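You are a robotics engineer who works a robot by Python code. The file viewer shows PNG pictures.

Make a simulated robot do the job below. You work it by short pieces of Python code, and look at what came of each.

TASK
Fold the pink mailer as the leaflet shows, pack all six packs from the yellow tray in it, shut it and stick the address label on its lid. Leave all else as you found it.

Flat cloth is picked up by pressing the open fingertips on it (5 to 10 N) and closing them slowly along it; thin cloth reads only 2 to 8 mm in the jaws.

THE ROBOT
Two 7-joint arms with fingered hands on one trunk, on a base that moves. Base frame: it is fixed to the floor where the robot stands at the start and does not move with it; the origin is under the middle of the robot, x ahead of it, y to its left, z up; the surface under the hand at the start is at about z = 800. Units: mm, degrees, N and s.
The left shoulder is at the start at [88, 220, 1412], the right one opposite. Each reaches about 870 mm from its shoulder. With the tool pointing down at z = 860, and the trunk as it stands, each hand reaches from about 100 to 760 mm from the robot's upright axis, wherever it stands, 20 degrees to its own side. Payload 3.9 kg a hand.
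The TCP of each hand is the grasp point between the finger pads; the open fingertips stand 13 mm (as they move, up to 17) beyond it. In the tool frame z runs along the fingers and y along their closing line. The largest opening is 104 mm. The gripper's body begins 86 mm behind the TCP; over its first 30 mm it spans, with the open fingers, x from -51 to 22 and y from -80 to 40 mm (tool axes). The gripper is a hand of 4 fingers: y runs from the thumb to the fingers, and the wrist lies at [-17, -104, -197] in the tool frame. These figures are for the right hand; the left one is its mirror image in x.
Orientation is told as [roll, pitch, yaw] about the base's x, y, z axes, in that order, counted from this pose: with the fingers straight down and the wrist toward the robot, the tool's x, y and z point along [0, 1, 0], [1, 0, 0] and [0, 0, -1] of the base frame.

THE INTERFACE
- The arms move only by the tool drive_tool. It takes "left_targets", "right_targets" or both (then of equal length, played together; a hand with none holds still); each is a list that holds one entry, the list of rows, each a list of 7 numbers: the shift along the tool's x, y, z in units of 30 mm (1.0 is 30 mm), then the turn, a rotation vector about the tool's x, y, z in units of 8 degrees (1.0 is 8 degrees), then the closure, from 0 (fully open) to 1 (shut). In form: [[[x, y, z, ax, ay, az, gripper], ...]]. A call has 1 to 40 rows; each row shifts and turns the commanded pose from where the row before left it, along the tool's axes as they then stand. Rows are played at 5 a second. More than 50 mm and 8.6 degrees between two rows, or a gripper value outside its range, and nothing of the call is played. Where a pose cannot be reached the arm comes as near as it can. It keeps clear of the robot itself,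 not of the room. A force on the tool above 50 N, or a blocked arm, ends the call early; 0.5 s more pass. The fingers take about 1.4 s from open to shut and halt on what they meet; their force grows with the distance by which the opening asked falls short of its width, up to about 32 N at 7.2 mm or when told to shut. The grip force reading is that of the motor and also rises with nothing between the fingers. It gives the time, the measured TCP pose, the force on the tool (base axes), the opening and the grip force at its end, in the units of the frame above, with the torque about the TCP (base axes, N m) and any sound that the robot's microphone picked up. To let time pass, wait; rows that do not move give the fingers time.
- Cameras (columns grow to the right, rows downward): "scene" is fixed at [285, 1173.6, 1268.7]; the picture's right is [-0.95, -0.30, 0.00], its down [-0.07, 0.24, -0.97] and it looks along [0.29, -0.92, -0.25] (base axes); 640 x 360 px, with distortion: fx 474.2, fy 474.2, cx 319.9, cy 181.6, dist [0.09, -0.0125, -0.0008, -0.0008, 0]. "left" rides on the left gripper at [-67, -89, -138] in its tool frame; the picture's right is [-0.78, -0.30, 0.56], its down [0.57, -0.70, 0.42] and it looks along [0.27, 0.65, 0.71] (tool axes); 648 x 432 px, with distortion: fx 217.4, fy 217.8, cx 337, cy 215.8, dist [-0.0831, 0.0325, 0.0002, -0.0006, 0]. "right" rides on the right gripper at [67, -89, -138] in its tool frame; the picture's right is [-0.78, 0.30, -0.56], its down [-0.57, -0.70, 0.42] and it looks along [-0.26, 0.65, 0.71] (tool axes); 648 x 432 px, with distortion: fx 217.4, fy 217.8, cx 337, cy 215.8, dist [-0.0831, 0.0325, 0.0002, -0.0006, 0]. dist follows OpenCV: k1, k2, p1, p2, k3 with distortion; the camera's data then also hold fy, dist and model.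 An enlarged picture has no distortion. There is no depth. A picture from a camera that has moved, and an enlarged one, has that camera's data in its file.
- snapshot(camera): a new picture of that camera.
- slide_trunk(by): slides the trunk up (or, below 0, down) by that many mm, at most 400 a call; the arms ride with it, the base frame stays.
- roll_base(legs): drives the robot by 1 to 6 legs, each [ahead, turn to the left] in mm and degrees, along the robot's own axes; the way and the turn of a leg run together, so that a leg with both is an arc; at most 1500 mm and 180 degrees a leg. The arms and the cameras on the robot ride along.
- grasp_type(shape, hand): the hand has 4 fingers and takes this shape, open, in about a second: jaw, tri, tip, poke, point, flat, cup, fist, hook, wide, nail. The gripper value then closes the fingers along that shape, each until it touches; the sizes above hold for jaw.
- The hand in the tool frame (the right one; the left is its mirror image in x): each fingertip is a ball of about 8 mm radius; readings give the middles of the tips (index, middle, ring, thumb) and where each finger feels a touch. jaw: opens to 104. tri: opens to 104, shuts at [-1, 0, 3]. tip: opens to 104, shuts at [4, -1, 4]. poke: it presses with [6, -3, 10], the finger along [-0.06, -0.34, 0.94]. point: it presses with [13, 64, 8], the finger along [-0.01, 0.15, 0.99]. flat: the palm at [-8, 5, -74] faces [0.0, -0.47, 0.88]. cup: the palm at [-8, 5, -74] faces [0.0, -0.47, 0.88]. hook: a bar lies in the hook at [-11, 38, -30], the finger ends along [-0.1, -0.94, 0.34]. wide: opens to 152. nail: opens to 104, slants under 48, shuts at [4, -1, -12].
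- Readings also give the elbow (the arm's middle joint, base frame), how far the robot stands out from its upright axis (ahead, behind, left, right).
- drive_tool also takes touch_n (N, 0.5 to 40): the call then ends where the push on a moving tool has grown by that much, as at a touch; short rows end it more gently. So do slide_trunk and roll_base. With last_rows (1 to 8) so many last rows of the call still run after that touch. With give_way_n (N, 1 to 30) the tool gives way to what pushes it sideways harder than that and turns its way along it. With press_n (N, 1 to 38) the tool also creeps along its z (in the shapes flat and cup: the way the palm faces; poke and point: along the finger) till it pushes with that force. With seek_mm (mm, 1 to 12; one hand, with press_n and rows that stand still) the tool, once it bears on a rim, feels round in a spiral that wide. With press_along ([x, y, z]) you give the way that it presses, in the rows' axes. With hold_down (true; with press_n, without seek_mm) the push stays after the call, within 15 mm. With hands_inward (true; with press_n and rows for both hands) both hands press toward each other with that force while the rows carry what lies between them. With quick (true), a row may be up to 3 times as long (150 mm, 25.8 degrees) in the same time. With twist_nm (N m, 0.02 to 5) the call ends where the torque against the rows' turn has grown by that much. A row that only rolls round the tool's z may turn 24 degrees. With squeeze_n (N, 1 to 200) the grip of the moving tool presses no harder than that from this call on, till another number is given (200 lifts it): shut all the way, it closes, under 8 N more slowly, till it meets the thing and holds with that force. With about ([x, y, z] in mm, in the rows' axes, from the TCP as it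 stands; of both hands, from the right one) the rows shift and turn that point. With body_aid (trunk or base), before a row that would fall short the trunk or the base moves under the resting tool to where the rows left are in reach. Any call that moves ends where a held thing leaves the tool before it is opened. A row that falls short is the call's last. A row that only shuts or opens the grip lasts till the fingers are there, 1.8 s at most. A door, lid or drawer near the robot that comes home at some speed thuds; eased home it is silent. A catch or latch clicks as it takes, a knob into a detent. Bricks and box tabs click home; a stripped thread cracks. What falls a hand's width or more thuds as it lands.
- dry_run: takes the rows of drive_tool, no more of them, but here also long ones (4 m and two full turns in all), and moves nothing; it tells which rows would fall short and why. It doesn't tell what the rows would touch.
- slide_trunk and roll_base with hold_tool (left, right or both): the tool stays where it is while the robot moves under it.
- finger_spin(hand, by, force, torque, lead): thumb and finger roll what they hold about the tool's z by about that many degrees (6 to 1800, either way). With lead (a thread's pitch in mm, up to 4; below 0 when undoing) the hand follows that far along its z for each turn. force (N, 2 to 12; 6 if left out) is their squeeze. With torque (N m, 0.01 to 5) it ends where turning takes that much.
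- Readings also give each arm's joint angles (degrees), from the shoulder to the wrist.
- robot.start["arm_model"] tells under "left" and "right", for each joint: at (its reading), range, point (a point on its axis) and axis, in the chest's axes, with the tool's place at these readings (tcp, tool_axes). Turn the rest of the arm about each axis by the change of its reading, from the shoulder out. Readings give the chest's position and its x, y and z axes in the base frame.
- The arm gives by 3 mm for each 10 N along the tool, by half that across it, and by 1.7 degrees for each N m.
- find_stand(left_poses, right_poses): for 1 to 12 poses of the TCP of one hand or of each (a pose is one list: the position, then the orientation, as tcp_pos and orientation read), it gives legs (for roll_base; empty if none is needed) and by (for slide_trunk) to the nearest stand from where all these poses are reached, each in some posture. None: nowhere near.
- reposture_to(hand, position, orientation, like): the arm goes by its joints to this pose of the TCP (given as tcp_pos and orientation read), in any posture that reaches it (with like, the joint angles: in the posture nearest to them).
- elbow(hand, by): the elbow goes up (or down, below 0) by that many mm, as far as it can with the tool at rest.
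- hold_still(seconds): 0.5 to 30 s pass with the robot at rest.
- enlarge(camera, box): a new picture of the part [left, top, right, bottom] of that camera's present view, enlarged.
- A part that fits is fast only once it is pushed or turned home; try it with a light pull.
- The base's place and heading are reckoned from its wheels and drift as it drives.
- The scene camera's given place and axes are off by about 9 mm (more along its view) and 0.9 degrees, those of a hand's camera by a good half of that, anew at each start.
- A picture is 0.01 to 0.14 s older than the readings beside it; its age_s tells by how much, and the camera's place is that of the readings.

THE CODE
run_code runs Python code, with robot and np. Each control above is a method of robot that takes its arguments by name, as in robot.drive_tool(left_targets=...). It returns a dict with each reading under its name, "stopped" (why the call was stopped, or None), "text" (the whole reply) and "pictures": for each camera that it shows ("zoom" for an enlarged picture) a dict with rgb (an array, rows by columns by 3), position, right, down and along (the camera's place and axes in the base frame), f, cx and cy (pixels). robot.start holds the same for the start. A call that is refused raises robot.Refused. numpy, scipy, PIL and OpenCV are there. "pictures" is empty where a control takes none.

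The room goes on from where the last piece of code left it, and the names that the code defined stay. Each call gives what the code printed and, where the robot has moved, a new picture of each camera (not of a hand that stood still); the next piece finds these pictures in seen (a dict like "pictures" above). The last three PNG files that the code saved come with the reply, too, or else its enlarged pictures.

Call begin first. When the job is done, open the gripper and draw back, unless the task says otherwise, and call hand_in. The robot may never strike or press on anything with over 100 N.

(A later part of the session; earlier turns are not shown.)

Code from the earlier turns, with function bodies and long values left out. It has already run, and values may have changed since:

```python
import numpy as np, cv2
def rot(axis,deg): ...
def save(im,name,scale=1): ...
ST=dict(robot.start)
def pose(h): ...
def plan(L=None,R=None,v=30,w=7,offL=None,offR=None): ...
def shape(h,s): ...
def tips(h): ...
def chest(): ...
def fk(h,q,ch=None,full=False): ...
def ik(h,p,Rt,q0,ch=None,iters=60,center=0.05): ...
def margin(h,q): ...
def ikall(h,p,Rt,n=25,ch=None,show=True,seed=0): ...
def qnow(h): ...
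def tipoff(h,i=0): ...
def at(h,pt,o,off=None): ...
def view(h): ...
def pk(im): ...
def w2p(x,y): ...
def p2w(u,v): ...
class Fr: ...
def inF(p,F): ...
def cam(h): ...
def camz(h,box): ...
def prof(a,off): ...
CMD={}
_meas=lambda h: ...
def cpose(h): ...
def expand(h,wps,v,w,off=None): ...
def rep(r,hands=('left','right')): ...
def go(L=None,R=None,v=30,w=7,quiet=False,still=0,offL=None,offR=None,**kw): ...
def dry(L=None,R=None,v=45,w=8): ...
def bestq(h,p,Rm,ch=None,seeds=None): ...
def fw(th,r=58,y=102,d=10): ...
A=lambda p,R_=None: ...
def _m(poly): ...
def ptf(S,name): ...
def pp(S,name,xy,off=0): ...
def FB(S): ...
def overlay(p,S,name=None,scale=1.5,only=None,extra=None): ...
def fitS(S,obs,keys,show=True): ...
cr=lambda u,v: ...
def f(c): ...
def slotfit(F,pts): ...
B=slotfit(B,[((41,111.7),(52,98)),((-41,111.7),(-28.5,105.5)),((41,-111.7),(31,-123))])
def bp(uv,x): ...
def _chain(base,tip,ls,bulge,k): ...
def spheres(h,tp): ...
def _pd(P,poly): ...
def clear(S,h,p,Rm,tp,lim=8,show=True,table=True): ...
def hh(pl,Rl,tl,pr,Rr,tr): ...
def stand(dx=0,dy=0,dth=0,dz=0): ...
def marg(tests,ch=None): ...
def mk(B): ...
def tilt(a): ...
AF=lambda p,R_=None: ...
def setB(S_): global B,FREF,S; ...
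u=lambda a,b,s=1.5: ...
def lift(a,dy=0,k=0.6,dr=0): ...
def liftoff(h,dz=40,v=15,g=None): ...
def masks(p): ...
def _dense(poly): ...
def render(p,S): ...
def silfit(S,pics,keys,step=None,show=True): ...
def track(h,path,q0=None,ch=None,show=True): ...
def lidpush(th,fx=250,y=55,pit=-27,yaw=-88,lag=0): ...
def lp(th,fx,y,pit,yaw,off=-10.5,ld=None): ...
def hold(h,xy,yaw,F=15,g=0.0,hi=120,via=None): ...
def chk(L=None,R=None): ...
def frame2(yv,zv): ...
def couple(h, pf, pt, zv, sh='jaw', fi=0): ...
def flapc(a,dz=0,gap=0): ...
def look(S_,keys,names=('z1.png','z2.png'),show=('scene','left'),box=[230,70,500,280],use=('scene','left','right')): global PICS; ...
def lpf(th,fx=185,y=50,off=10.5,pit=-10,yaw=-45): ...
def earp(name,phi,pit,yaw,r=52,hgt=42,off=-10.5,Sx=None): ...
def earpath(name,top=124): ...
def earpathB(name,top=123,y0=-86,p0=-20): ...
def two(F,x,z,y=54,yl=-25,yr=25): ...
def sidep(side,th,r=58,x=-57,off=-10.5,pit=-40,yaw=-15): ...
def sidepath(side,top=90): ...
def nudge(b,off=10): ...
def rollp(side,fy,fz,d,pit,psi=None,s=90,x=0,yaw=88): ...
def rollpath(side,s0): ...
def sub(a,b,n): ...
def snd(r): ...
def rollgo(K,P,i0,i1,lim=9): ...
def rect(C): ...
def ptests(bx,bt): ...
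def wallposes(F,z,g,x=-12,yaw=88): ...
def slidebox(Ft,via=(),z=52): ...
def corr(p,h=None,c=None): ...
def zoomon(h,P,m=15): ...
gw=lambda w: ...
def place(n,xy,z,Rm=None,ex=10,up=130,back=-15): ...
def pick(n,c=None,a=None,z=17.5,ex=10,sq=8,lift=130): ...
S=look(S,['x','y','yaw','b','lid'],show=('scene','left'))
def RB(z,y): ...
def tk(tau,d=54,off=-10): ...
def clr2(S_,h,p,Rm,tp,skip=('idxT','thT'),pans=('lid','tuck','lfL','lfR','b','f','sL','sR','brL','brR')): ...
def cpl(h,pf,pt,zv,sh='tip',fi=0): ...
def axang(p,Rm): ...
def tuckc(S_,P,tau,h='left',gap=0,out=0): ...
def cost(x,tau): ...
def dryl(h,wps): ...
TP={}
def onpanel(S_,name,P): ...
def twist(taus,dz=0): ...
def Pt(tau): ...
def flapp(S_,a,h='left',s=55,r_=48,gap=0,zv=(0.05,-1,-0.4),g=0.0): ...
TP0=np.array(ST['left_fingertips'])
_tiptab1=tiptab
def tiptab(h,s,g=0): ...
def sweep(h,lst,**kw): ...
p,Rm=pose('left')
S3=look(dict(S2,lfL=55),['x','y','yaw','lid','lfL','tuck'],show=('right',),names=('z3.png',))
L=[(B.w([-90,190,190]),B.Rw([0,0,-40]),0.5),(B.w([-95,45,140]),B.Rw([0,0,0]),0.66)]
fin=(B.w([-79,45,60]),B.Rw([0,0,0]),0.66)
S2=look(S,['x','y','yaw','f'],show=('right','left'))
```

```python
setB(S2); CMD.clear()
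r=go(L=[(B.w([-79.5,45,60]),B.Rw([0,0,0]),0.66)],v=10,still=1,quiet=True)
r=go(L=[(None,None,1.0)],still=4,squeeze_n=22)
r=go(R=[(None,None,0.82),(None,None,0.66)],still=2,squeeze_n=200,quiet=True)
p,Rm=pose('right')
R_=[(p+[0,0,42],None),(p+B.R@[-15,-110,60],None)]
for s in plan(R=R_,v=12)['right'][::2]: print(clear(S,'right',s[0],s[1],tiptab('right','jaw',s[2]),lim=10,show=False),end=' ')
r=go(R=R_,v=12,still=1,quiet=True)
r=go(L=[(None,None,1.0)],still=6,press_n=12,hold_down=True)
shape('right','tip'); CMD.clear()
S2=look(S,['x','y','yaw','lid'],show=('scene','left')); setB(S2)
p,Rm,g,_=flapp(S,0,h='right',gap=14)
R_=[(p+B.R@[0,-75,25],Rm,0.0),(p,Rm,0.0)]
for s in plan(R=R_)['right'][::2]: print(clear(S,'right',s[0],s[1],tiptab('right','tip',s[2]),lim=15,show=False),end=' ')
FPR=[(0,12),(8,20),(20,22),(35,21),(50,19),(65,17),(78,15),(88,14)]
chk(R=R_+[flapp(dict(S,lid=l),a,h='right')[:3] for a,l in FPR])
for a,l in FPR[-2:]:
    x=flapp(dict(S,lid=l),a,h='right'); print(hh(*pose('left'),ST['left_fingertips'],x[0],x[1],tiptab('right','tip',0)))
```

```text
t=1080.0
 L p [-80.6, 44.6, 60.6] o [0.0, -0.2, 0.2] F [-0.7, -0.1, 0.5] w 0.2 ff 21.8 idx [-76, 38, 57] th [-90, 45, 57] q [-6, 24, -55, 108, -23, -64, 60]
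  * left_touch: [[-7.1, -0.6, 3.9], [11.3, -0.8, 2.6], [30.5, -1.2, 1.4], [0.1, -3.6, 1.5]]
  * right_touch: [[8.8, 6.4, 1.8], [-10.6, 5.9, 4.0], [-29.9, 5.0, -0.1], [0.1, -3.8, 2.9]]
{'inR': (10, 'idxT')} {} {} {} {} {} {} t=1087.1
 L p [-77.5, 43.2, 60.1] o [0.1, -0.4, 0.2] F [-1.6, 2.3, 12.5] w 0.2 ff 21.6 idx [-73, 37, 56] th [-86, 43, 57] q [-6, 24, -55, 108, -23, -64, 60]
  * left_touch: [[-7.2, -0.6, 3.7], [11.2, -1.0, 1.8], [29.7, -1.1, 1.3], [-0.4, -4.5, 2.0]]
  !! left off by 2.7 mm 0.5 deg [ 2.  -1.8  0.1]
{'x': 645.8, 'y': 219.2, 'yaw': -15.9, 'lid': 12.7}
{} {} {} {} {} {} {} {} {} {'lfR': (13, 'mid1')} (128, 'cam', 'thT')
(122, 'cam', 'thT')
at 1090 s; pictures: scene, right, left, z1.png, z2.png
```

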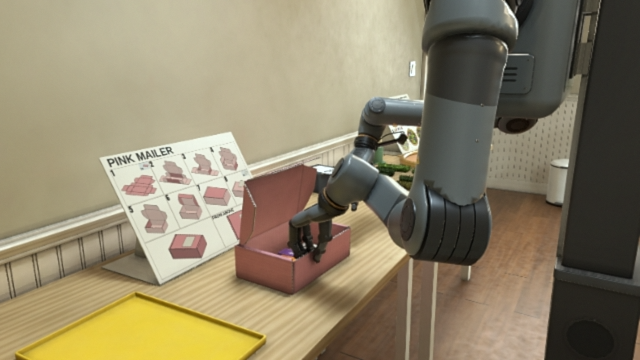

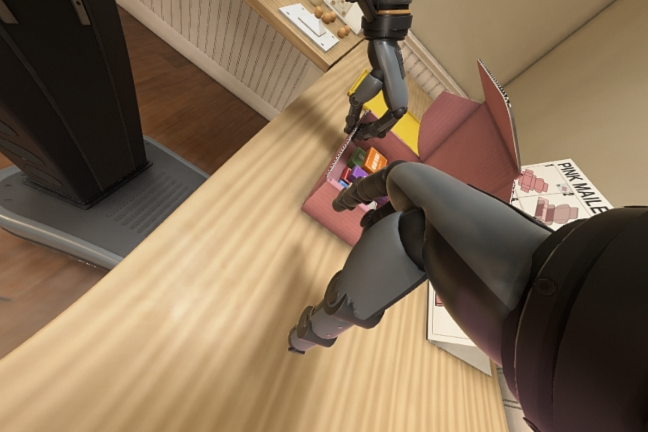

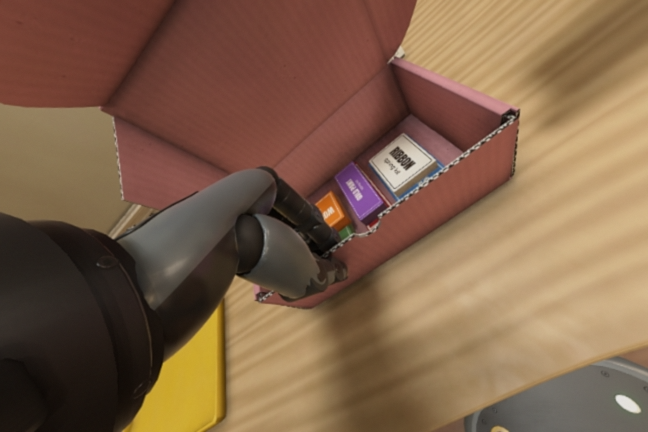

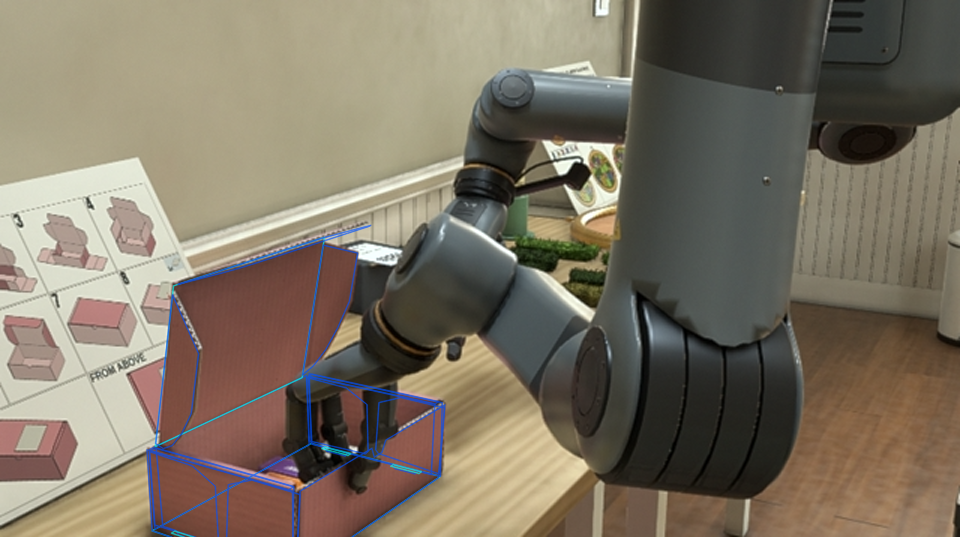

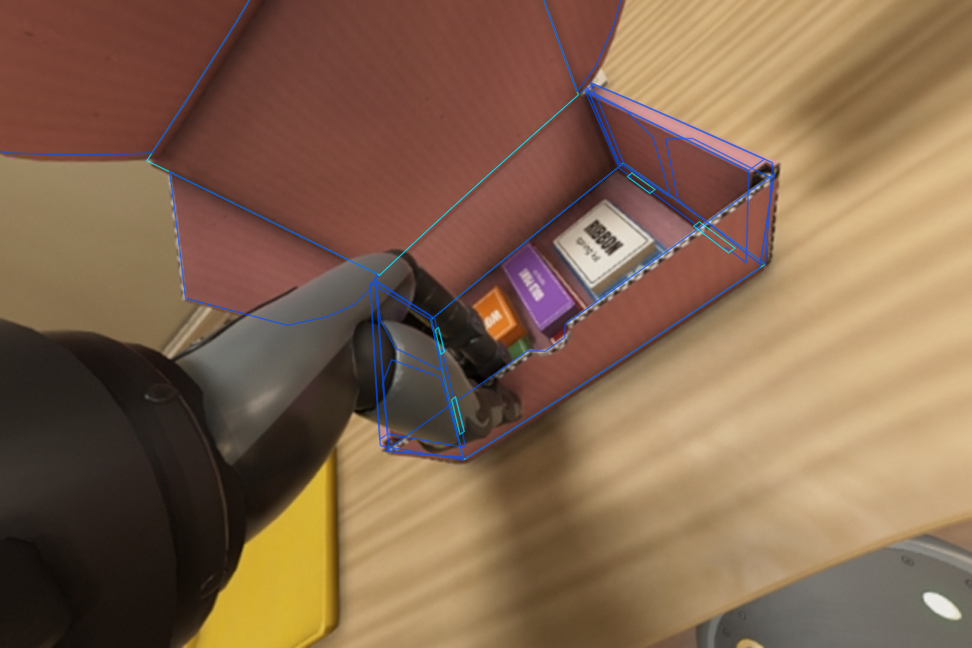

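```python
r=go(R=R_[:1],v=22,w=8,still=1,quiet=True); CMD.pop('right',None)
r=go(R=R_[1:],v=12,still=2); print(np.round(ST['right_fingertips'],1).tolist(),np.round(B.l(ST['right_elbow'])))
CMD.pop('right',None)
sweep('right',[(0,13),(8,19),(22,21),(38,20)])
S2=look(dict(S,lfR=36,lid=20),['x','y','yaw','lid','lfR','lfL'],show=('right','left')); print(onpanel(S2,'lfR',tips('right')[0]))
```

```text
t=1098.4
 R p [33.4, -157.7, 125.1] o [68.2, -1.1, -2.0] F [0.7, 1.0, 0.6] w 91.6 ff 0.1 idx [91, -153, 136] th [-27, -155, 123] q [-11, 18, -1, 99, 86, -46, -1]
  * left_touch: [[-6.7, -0.5, 4.3], [10.8, -0.9, 3.0], [29.6, -1.0, -0.1], [0.3, -4.4, 2.7]]
  !! right off by 2.6 mm 0.5 deg [-0.4  1.7  1.9]
[[11.4, 58.1, 2.8], [-10.4, -3.3, -46.4], [-30.2, -6.8, -53.4], [-1.0, -60.0, 1.0]] [-414. -336.  281.]
0 13 [-0.5  0.6  0.4] [  77.1 -154.9  128.6] None
8 19 [ 0.4  1.2 -0.8] [  64.3 -158.   127.6] None
22 21 [ 2.9 -0.   1.2] [  44.2 -152.9  122. ] None
38 20 [ 2.3 -0.9  0.8] [  30.4 -149.5  117.7] None
{'x': 646.3, 'y': 218.2, 'yaw': -15.6, 'lid': 30.5, 'lfR': 38.3, 'lfL': 60.5}
[ 210.6 -153.3   -9. ]
at 1104 s; pictures: scene, right, z1.png, z2.png
```

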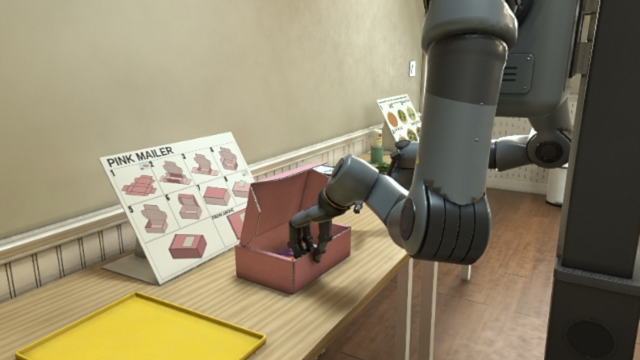

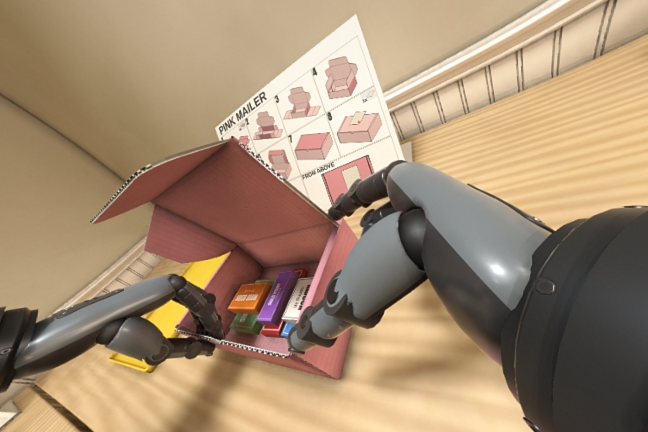

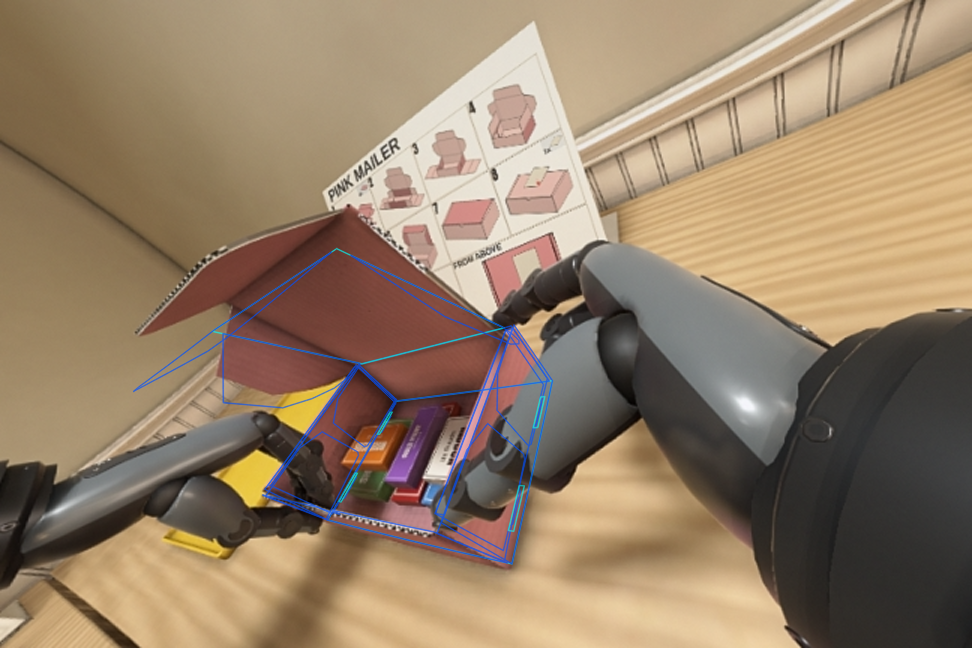

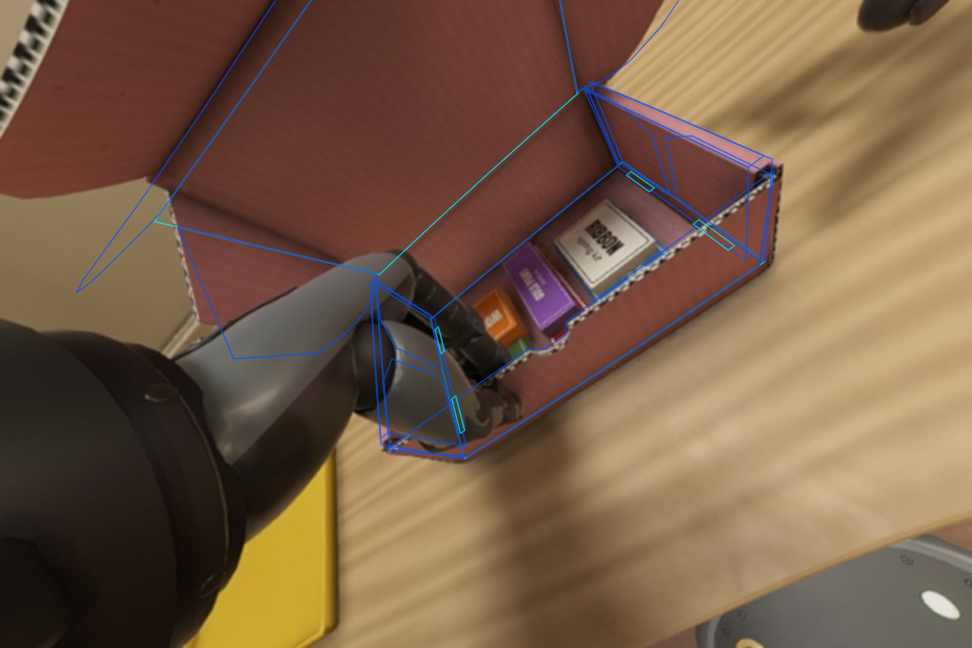

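```python
sweep('right',[(52,18),(66,16),(78,15),(87,14)])
S2=look(dict(S,lfR=90,lid=16),['lid'],show=('right',),names=('z1.png',)); print(onpanel(S2,'lfR',tips('right')[0]))
sweep('right',[(70,13),(52,13)],gap=3)
p,Rm=pose('right'); r=go(R=[(p+B.R@[0,-70,30],None)],v=15,still=1)
S3=look(dict(S,lfR=60,lid=14),['x','y','yaw','lid','lfR'],show=('right','scene'),names=('z2.png','z3.png'))
```

```text
52 18 [ 2.1 -1.8 -0.4] [  24.  -143.6  116.9] None
66 16 [ 2.4 -1.9 -0.3] [  17.  -134.6  115.6] None
78 15 [ 1.9 -1.6 -0.1] [  13.9 -125.9  114.6] None
87 14 [ 1.8 -2.7 -0.2] [  10.3 -119.1  116.9] None
{'lid': 18.7}
[ 209.7 -158.4  -12.6]
70 13 [ 0.2 -0.1 -1. ] [  16.9 -134.6  117.2] None
52 13 [ 1.  -0.3  1.2] [  37.2 -146.1  122.7] None
t=1116.1
 R p [-19.9, -221.3, 141.9] o [68.0, -0.7, -2.6] F [0.3, -0.0, -0.7] w 96.3 ff 0.1 idx [38, -216, 153] th [-80, -218, 140] q [-21, 22, 6, 107, 94, -51, -4]
  * left_touch: [[-6.7, -0.9, 4.3], [11.0, -0.9, 2.4], [29.5, -0.8, -0.2], [-0.6, -4.5, 3.1]]
{'x': 645.0, 'y': 218.8, 'yaw': -16.2, 'lid': 13.6, 'lfR': 63.9}
at 1117 s; pictures: scene, right, z1.png, z2.png, z3.png
```

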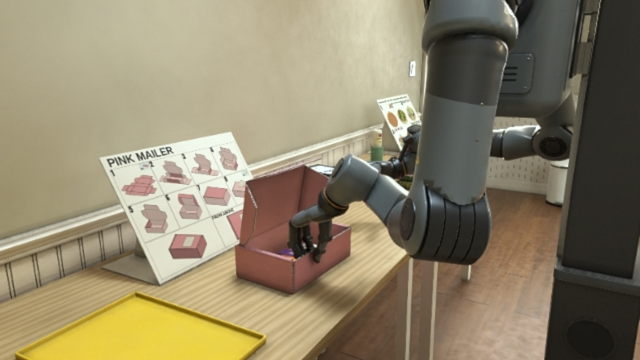

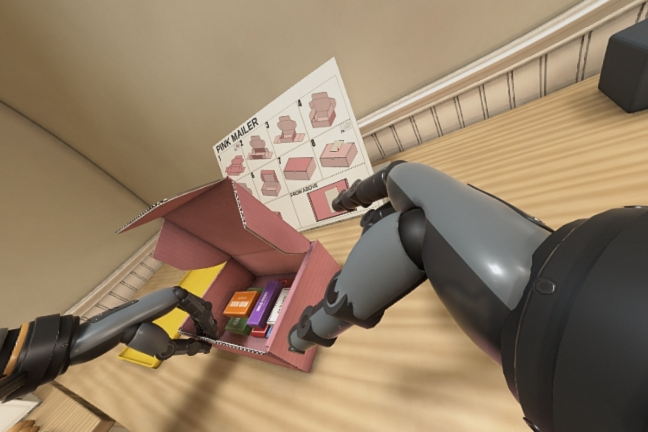

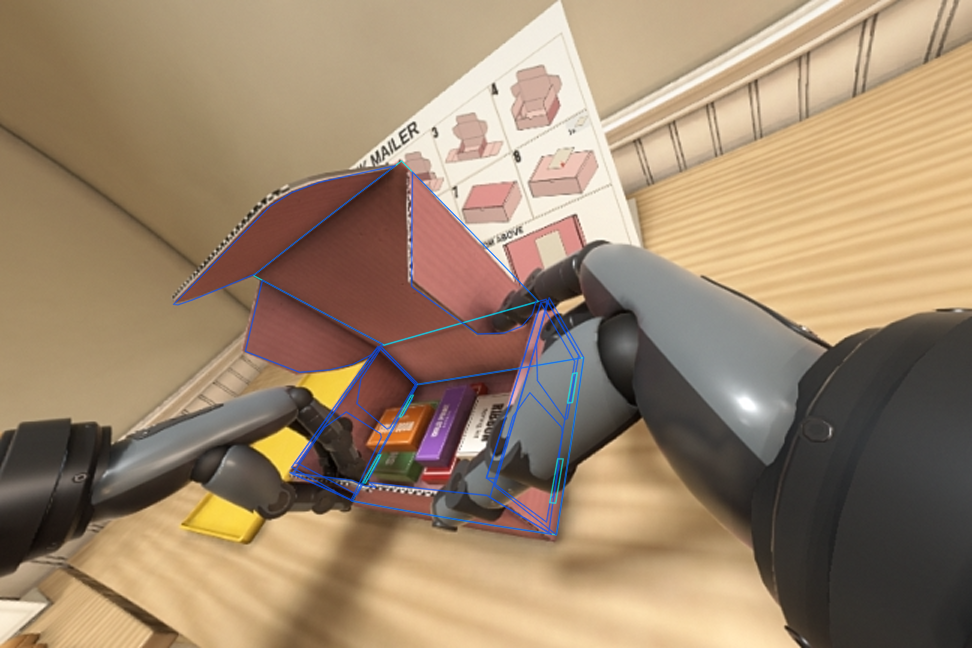

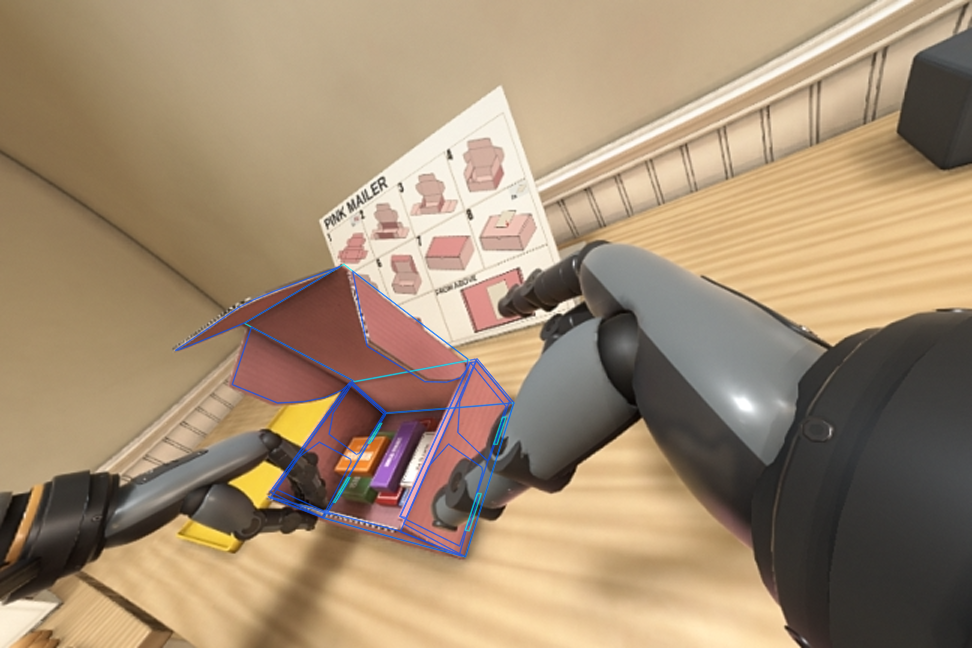

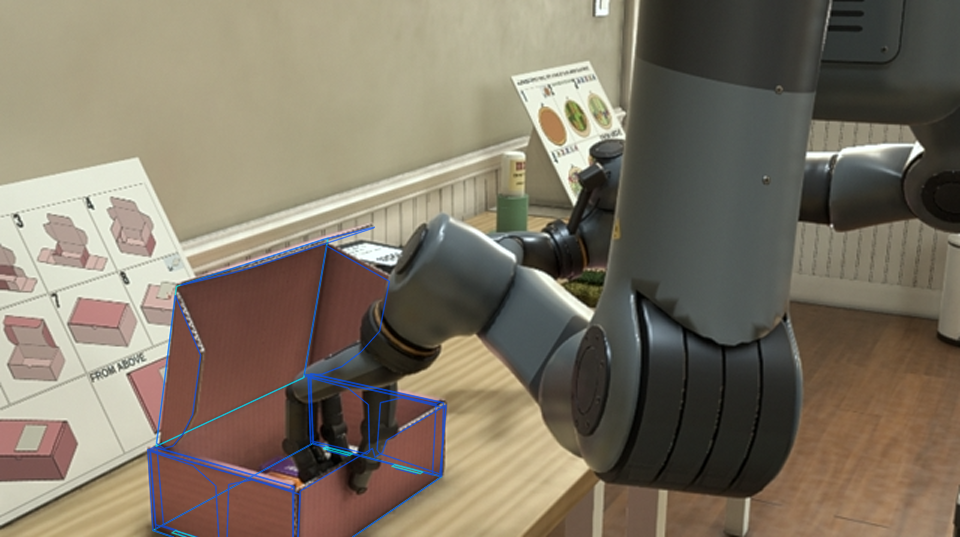

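```python
setB(dict(S3,lfL=61,lfR=62)); CMD.clear()
r=go(L=[(None,None,0.84),(None,None,0.68)],still=2,squeeze_n=200,quiet=True)
L=[(B.w([-81,44,105]),None),(B.w([-115,120,130]),None),(B.w([-90,215,170]),B.Rw([0,0,-30]))]
chk(L=L); r=go(L=L,v=16,still=1,quiet=True)
shape('left','tip'); CMD.clear()
KW=dict(s=110,r_=40)
def both(a,l,gap=0,aR=None,**kw):
    k=dict(KW,**kw)
    return flapp(dict(S,lid=l),a,'left',gap=gap,**k)[:3],flapp(dict(S,lid=l),a if aR is None else aR,'right',gap=gap,**k)[:3]
W0=both(62,S['lid'],gap=10)
pre=[(W0[0][0]+B.R@[0,60,10],W0[0][1],0.0),(W0[1][0]+B.R@[0,-60,10],W0[1][1],0.0)]
PATH=[both(a,l) for a,l in [(75,14),(91,14),(91,25),(91,36),(91,47),(91,58)]]
chk(L=[pre[0],W0[0]]+[w[0] for w in PATH],R=[pre[1],W0[1]]+[w[1] for w in PATH])
for w,(a,l) in zip(PATH,[(75,14),(91,14),(91,25),(91,36),(91,47),(91,58)]):
    S_=dict(S,lid=l,lfL=a,lfR=a); print(clear(S_,'left',w[0][0],w[0][1],tiptab('left','tip',0),lim=15,show=False),marg([('left',*w[0][:2]),('right',*w[1][:2])]))
r=go(L=[pre[0]],R=[pre[1]],v=22,w=8,still=1,quiet=True); CMD.clear()
r=go(L=[W0[0]],R=[W0[1]],v=12,still=2)
S2=look(S,['x','y','yaw','lid'],show=('right','left'))
```

```text
{'lfL': (0, 'idxT')} [33, 28]
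{'lfL': (0, 'idxT')} [32, 28]
{'lfL': (0, 'idxT')} [33, 29]
{'lfL': (0, 'idxT')} [35, 31]
{'lfL': (0, 'idxT')} [38, 35]
{'lfL': (0, 'idxT')} [42, 39]
t=1132.4
 L p [-30.8, 147.4, 165.5] o [-68.1, -1.2, 2.3] F [-1.0, -0.6, 0.2] w 103.7 ff 0.0 idx [27, 142, 176] th [-92, 143, 165] q [-8, 54, -23, 109, 124, -25, -9]
 R p [-27.7, -145.8, 168.4] o [68.2, -1.0, -2.8] F [0.1, -0.2, -0.4] w 96.3 ff 0.1 idx [30, -141, 180] th [-88, -142, 166] q [-25, 18, -3, 118, 80, -43, 7]
  !! left off by 3.4 mm 0.3 deg [-3.2 -0.4 -1. ]
  !! right off by 2.8 mm 0.3 deg [-0.1  2.1  1.9]
{'x': 647.2, 'y': 218.5, 'yaw': -15.5, 'lid': 14.9}
at 1133 s; pictures: scene, right, left, z1.png, z2.png
```

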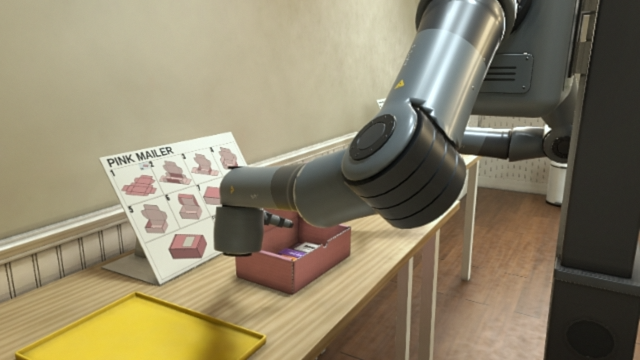

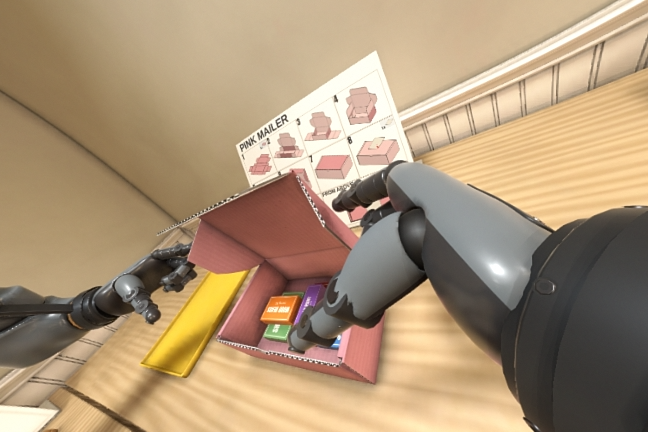

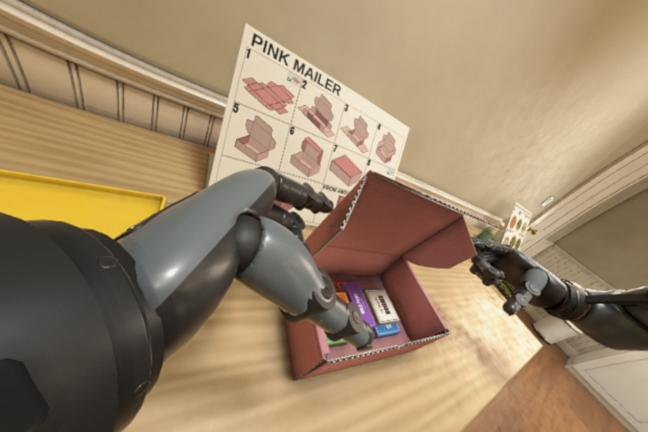

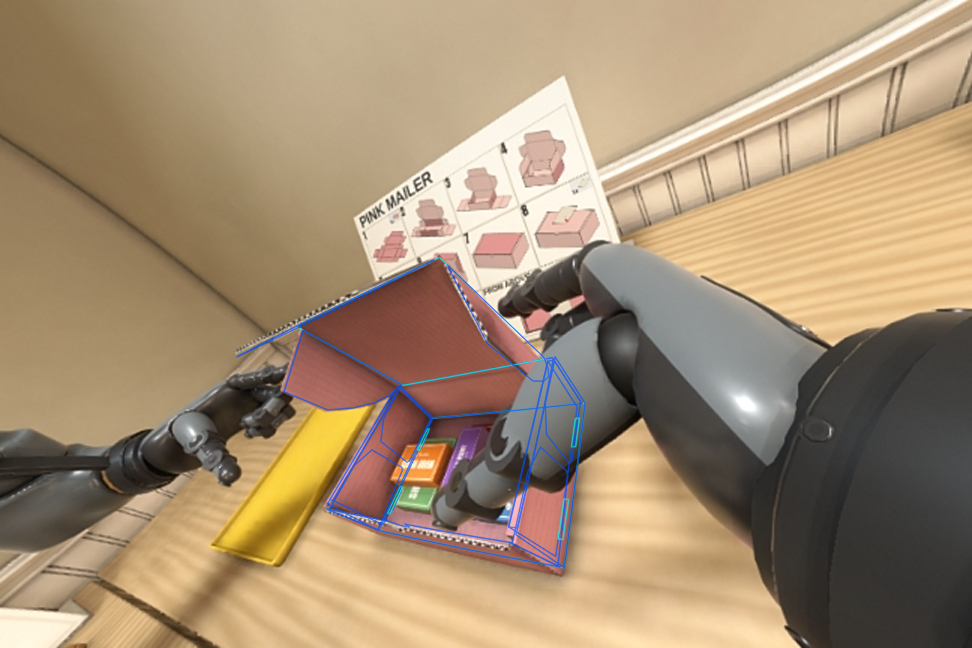

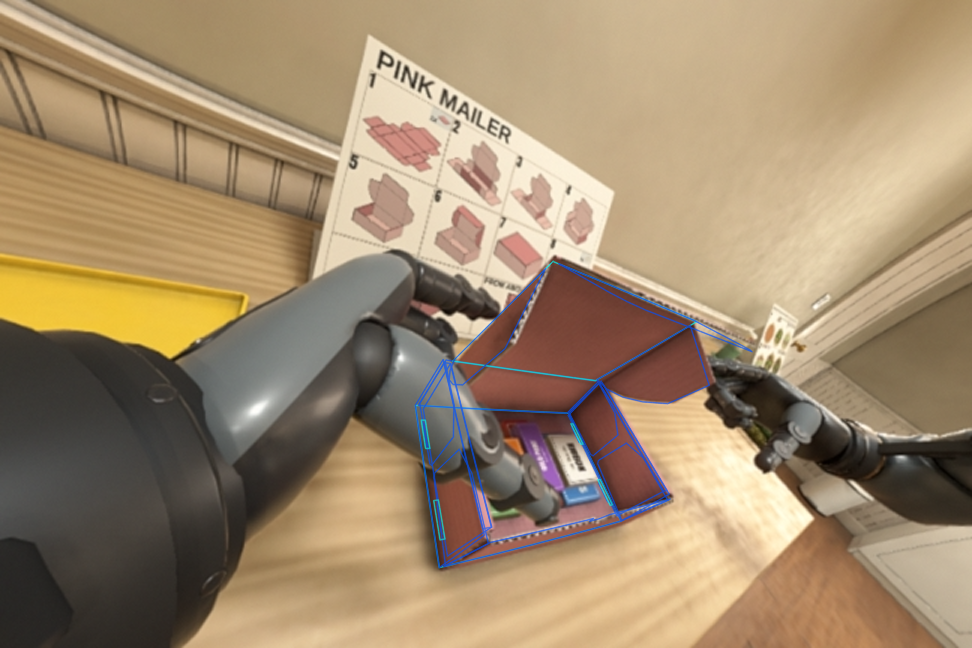

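```python
setB(dict(S2,x=646.2,y=218.6,yaw=-15.8,lid=14)); CMD.clear()
def bgo(lst,v=5,**kw):
    for a,l in lst:
        w=both(a,l,**kw)
        r=go(L=[w[0]],R=[w[1]],v=v,still=2,quiet=True)
        print(a,l,'L',np.round(np.array(r['left_ft_force'])@B.R,1),np.round(B.l(tips('left')[0]),1),'R',np.round(np.array(r['right_ft_force'])@B.R,1),np.round(B.l(tips('right')[0]),1),r['stopped'])
        if r['stopped']: break
bgo([(64,14)]); CMD.clear()
bgo([(76,14),(88,14)])
S2=look(dict(S,lfL=88,lfR=88),['x','y','yaw','lid'],show=('right','left')); print(onpanel(S2,'lfL',tips('left')[0]),onpanel(S2,'lfR',tips('right')[0]))
```

```text
64 14 L [-0.6 -0.3 -0.4] [ 25.6 134.2 176.6] R [-0.3 -0.2  0.5] [  22.4 -134.3  176.6] None
76 14 L [-0.5  0.6  0.1] [ 18.3 125.  175.2] R [-0.5 -2.3 -0.5] [  18.7 -126.   175.6] None
88 14 L [1.6 1.3 0.5] [ 18.4 118.7 175.5] R [-0.2 -0.7  0.2] [  17.4 -120.4  175.7] None
{'x': 645.0, 'y': 218.6, 'yaw': -14.4, 'lid': 15.7}
[260.6 135.6 -11. ] [ 262.5 -142.4  -12.8]
at 1139 s; pictures: scene, right, left, z1.png, z2.png
```

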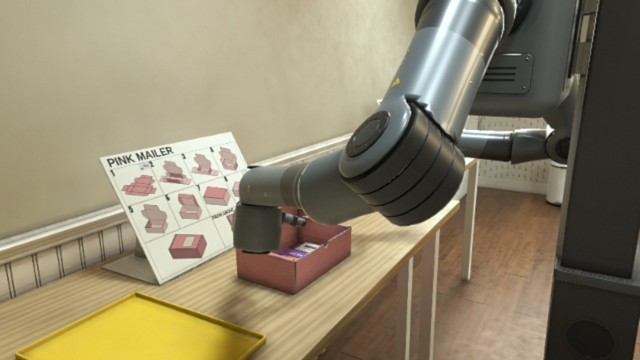

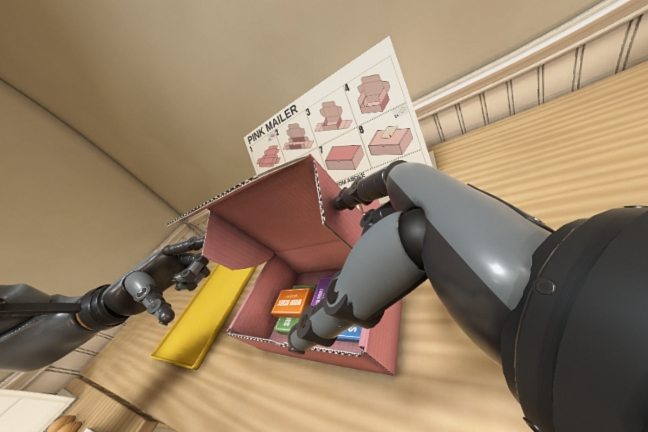

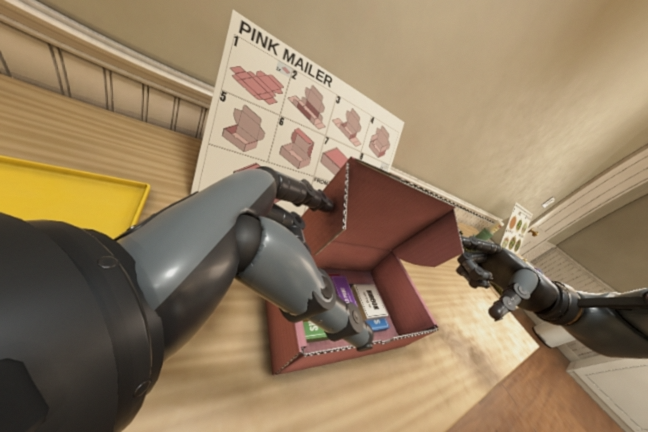

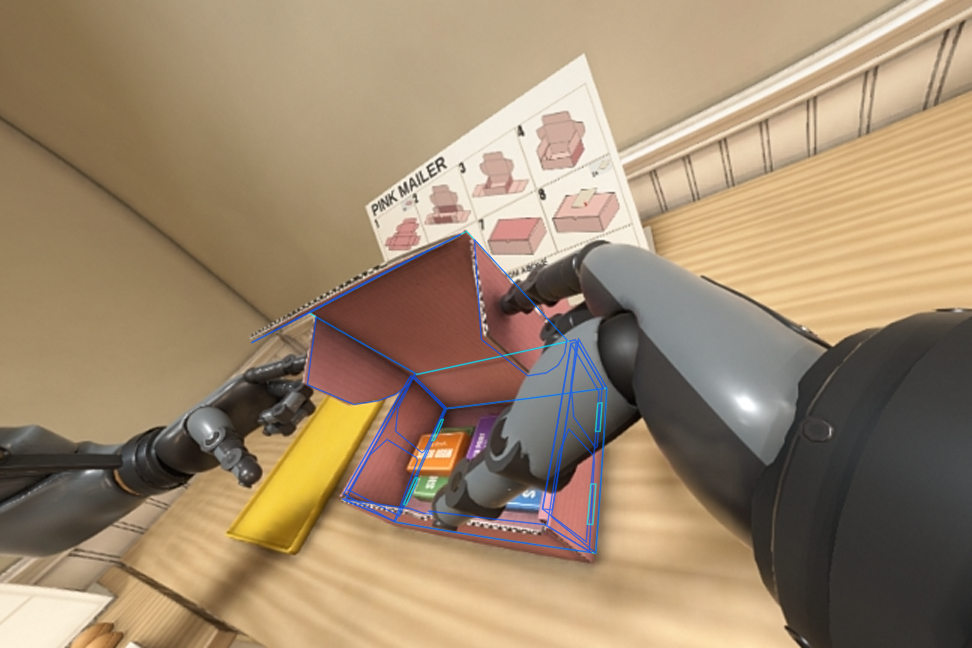

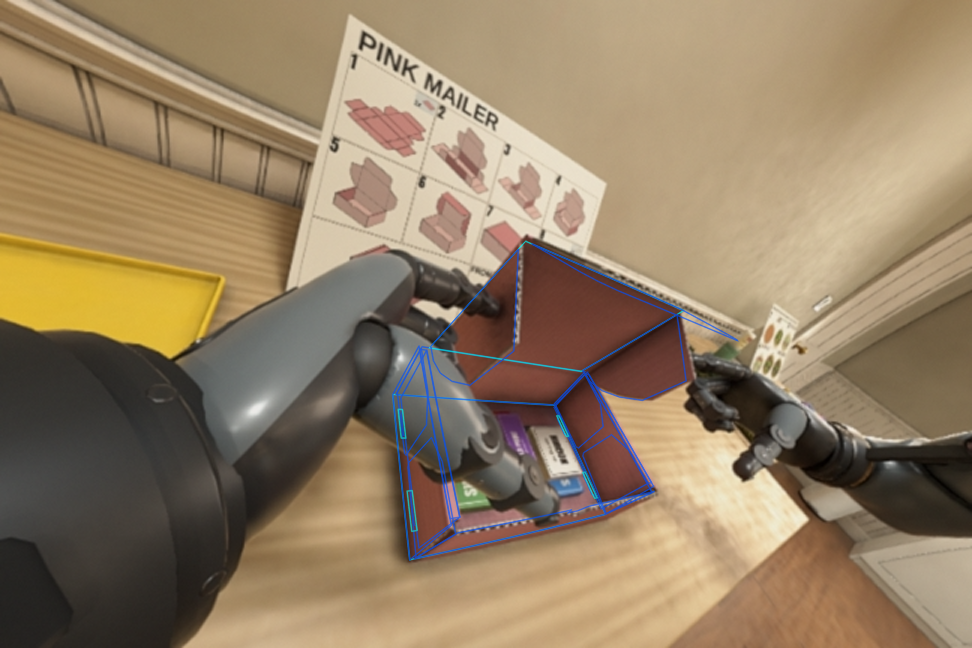

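```python
setB(dict(S2,x=645.4,y=218.6,yaw=-14.9,lid=15,lfL=90,lfR=90))
H0=pp(S,'lid',(150,0)); print(H0)
PL0,PR0=cpose('left'),cpose('right')
TL0,TR0=B.l(tips('left')[0]),B.l(tips('right')[0])
def lean(dphi,sq,dr=0):
    out=[]
    for (p,Rm),t0_,sg in ((PL0,TL0,1),(PR0,TR0,-1)):
        v=t0_-H0; v[1]=0; v2=rot([0,1,0],-dphi)@v; v2*=1+dr/np.linalg.norm(v)
        out.append((p+B.R@(v2-v+[0,-sg*sq,0]),Rm,0.0))
    return out
def lgo(lst,v=4):
    for x in lst:
        w=lean(*x)
        r=go(L=[w[0]],R=[w[1]],v=v,still=2,quiet=True)
        print(x,'L',np.round(np.array(r['left_ft_force'])@B.R,1),np.round(B.l(tips('left')[0]),1),'R',np.round(np.array(r['right_ft_force'])@B.R,1),np.round(B.l(tips('right')[0]),1),r['stopped'])
        if r['stopped']: break
lgo([(0,2.8),(6,2.8),(13,2.8,-0.5),(20,2.8,-1)])
S2=look(dict(S,lid=34),['x','y','yaw','lid'],show=('right','left')); print(onpanel(S2,'lfL',tips('left')[0]),onpanel(S2,'lfR',tips('right')[0]))
```

```text
[77.69014067  0.         75.4806963 ]
(0, 2.8) L [-0.2  3.  -0.7] [  9.7 113.3 172.9] R [-0.6 -2.9  0.4] [  14.3 -114.7  173.2] None
(6, 2.8) L [ 0.1  1.8 -0.8] [ -0.9 112.5 168.5] R [ 0.7 -1.8  0.8] [   5.  -115.6  168. ] None
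(13, 2.8, -0.5) L [-0.2  1.3 -0.3] [-10.9 111.7 156.7] R [ 0.1 -1.7  0.7] [ -14.1 -112.7  155.5] None
(20, 2.8, -1) L [-0.1  0.2 -0.1] [-19.4 111.8 147.1] R [-0.1 -0.5  0. ] [ -24.9 -113.8  143.8] None
{'x': 642.2, 'y': 214.9, 'yaw': -10.7, 'lid': 23.9}
[249.4 158.7 -10.7] [ 254.8 -180.2   -1. ]
at 1148 s; pictures: scene, right, left, z1.png, z2.png
```

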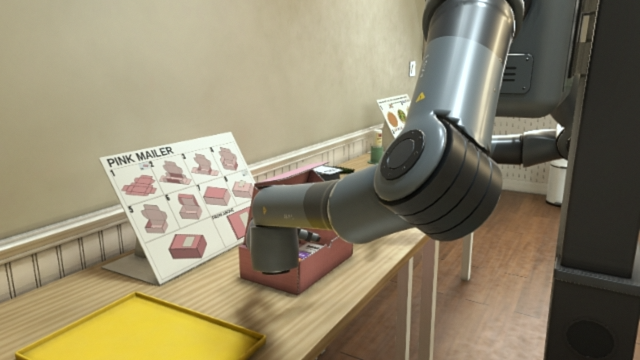

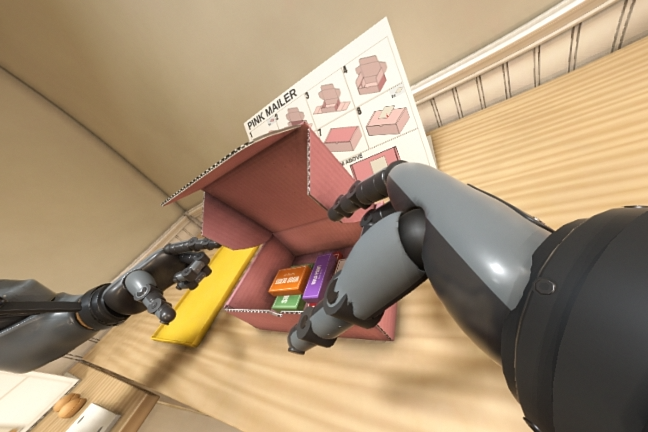

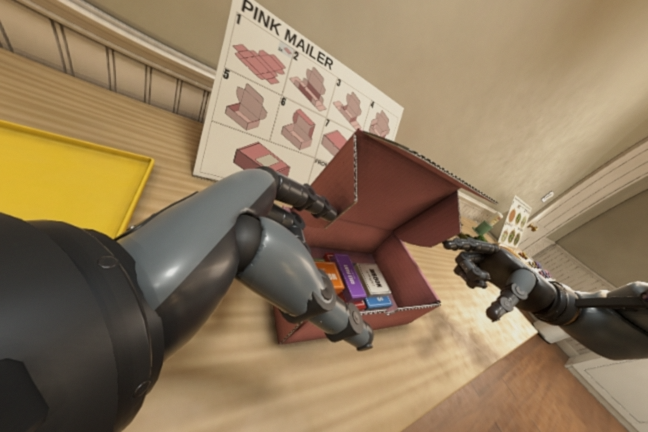

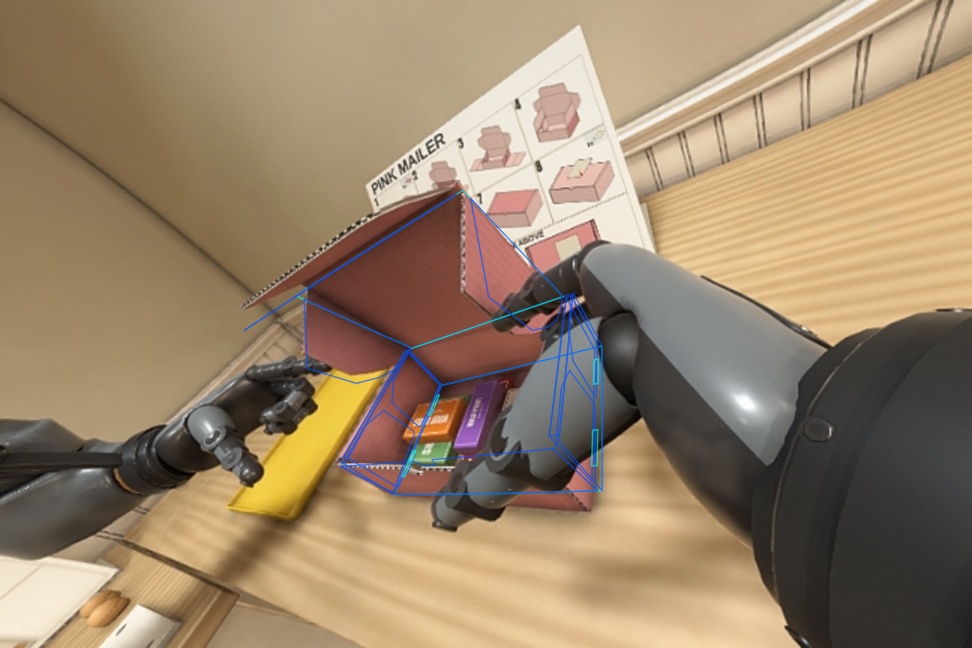

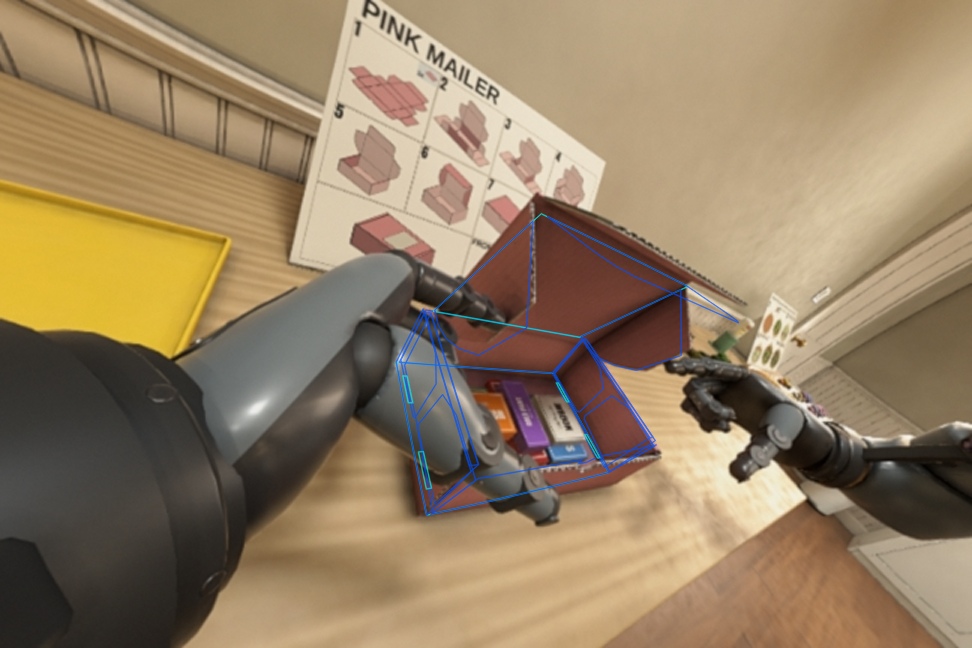

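```python
pz=zoomon('left',B.w([[80,-112,75],[10,-112,60],[10,-100,150],[80,-90,110]]),m=10); save(pz,'a1.png',1.5)
pz2=zoomon('right',B.w([[80,112,75],[10,112,60],[10,100,150],[80,90,110]]),m=10); save(pz2,'a2.png',1.5)
S2=silfit(dict(S,lid=18,lfL=92,lfR=92,tuck=58),[PICS[k] for k in ('scene','left','right')],['x','y','yaw','b','lid','tuck'])
overlay(PICS['right'],S2,'a3.png');
```

```text
{'x': 641.0, 'y': 215.6, 'yaw': -12.2, 'b': 90.9, 'lid': 16.9, 'tuck': 60.7}
at 1150 s; pictures: a1.png, a2.png, a3.png
```

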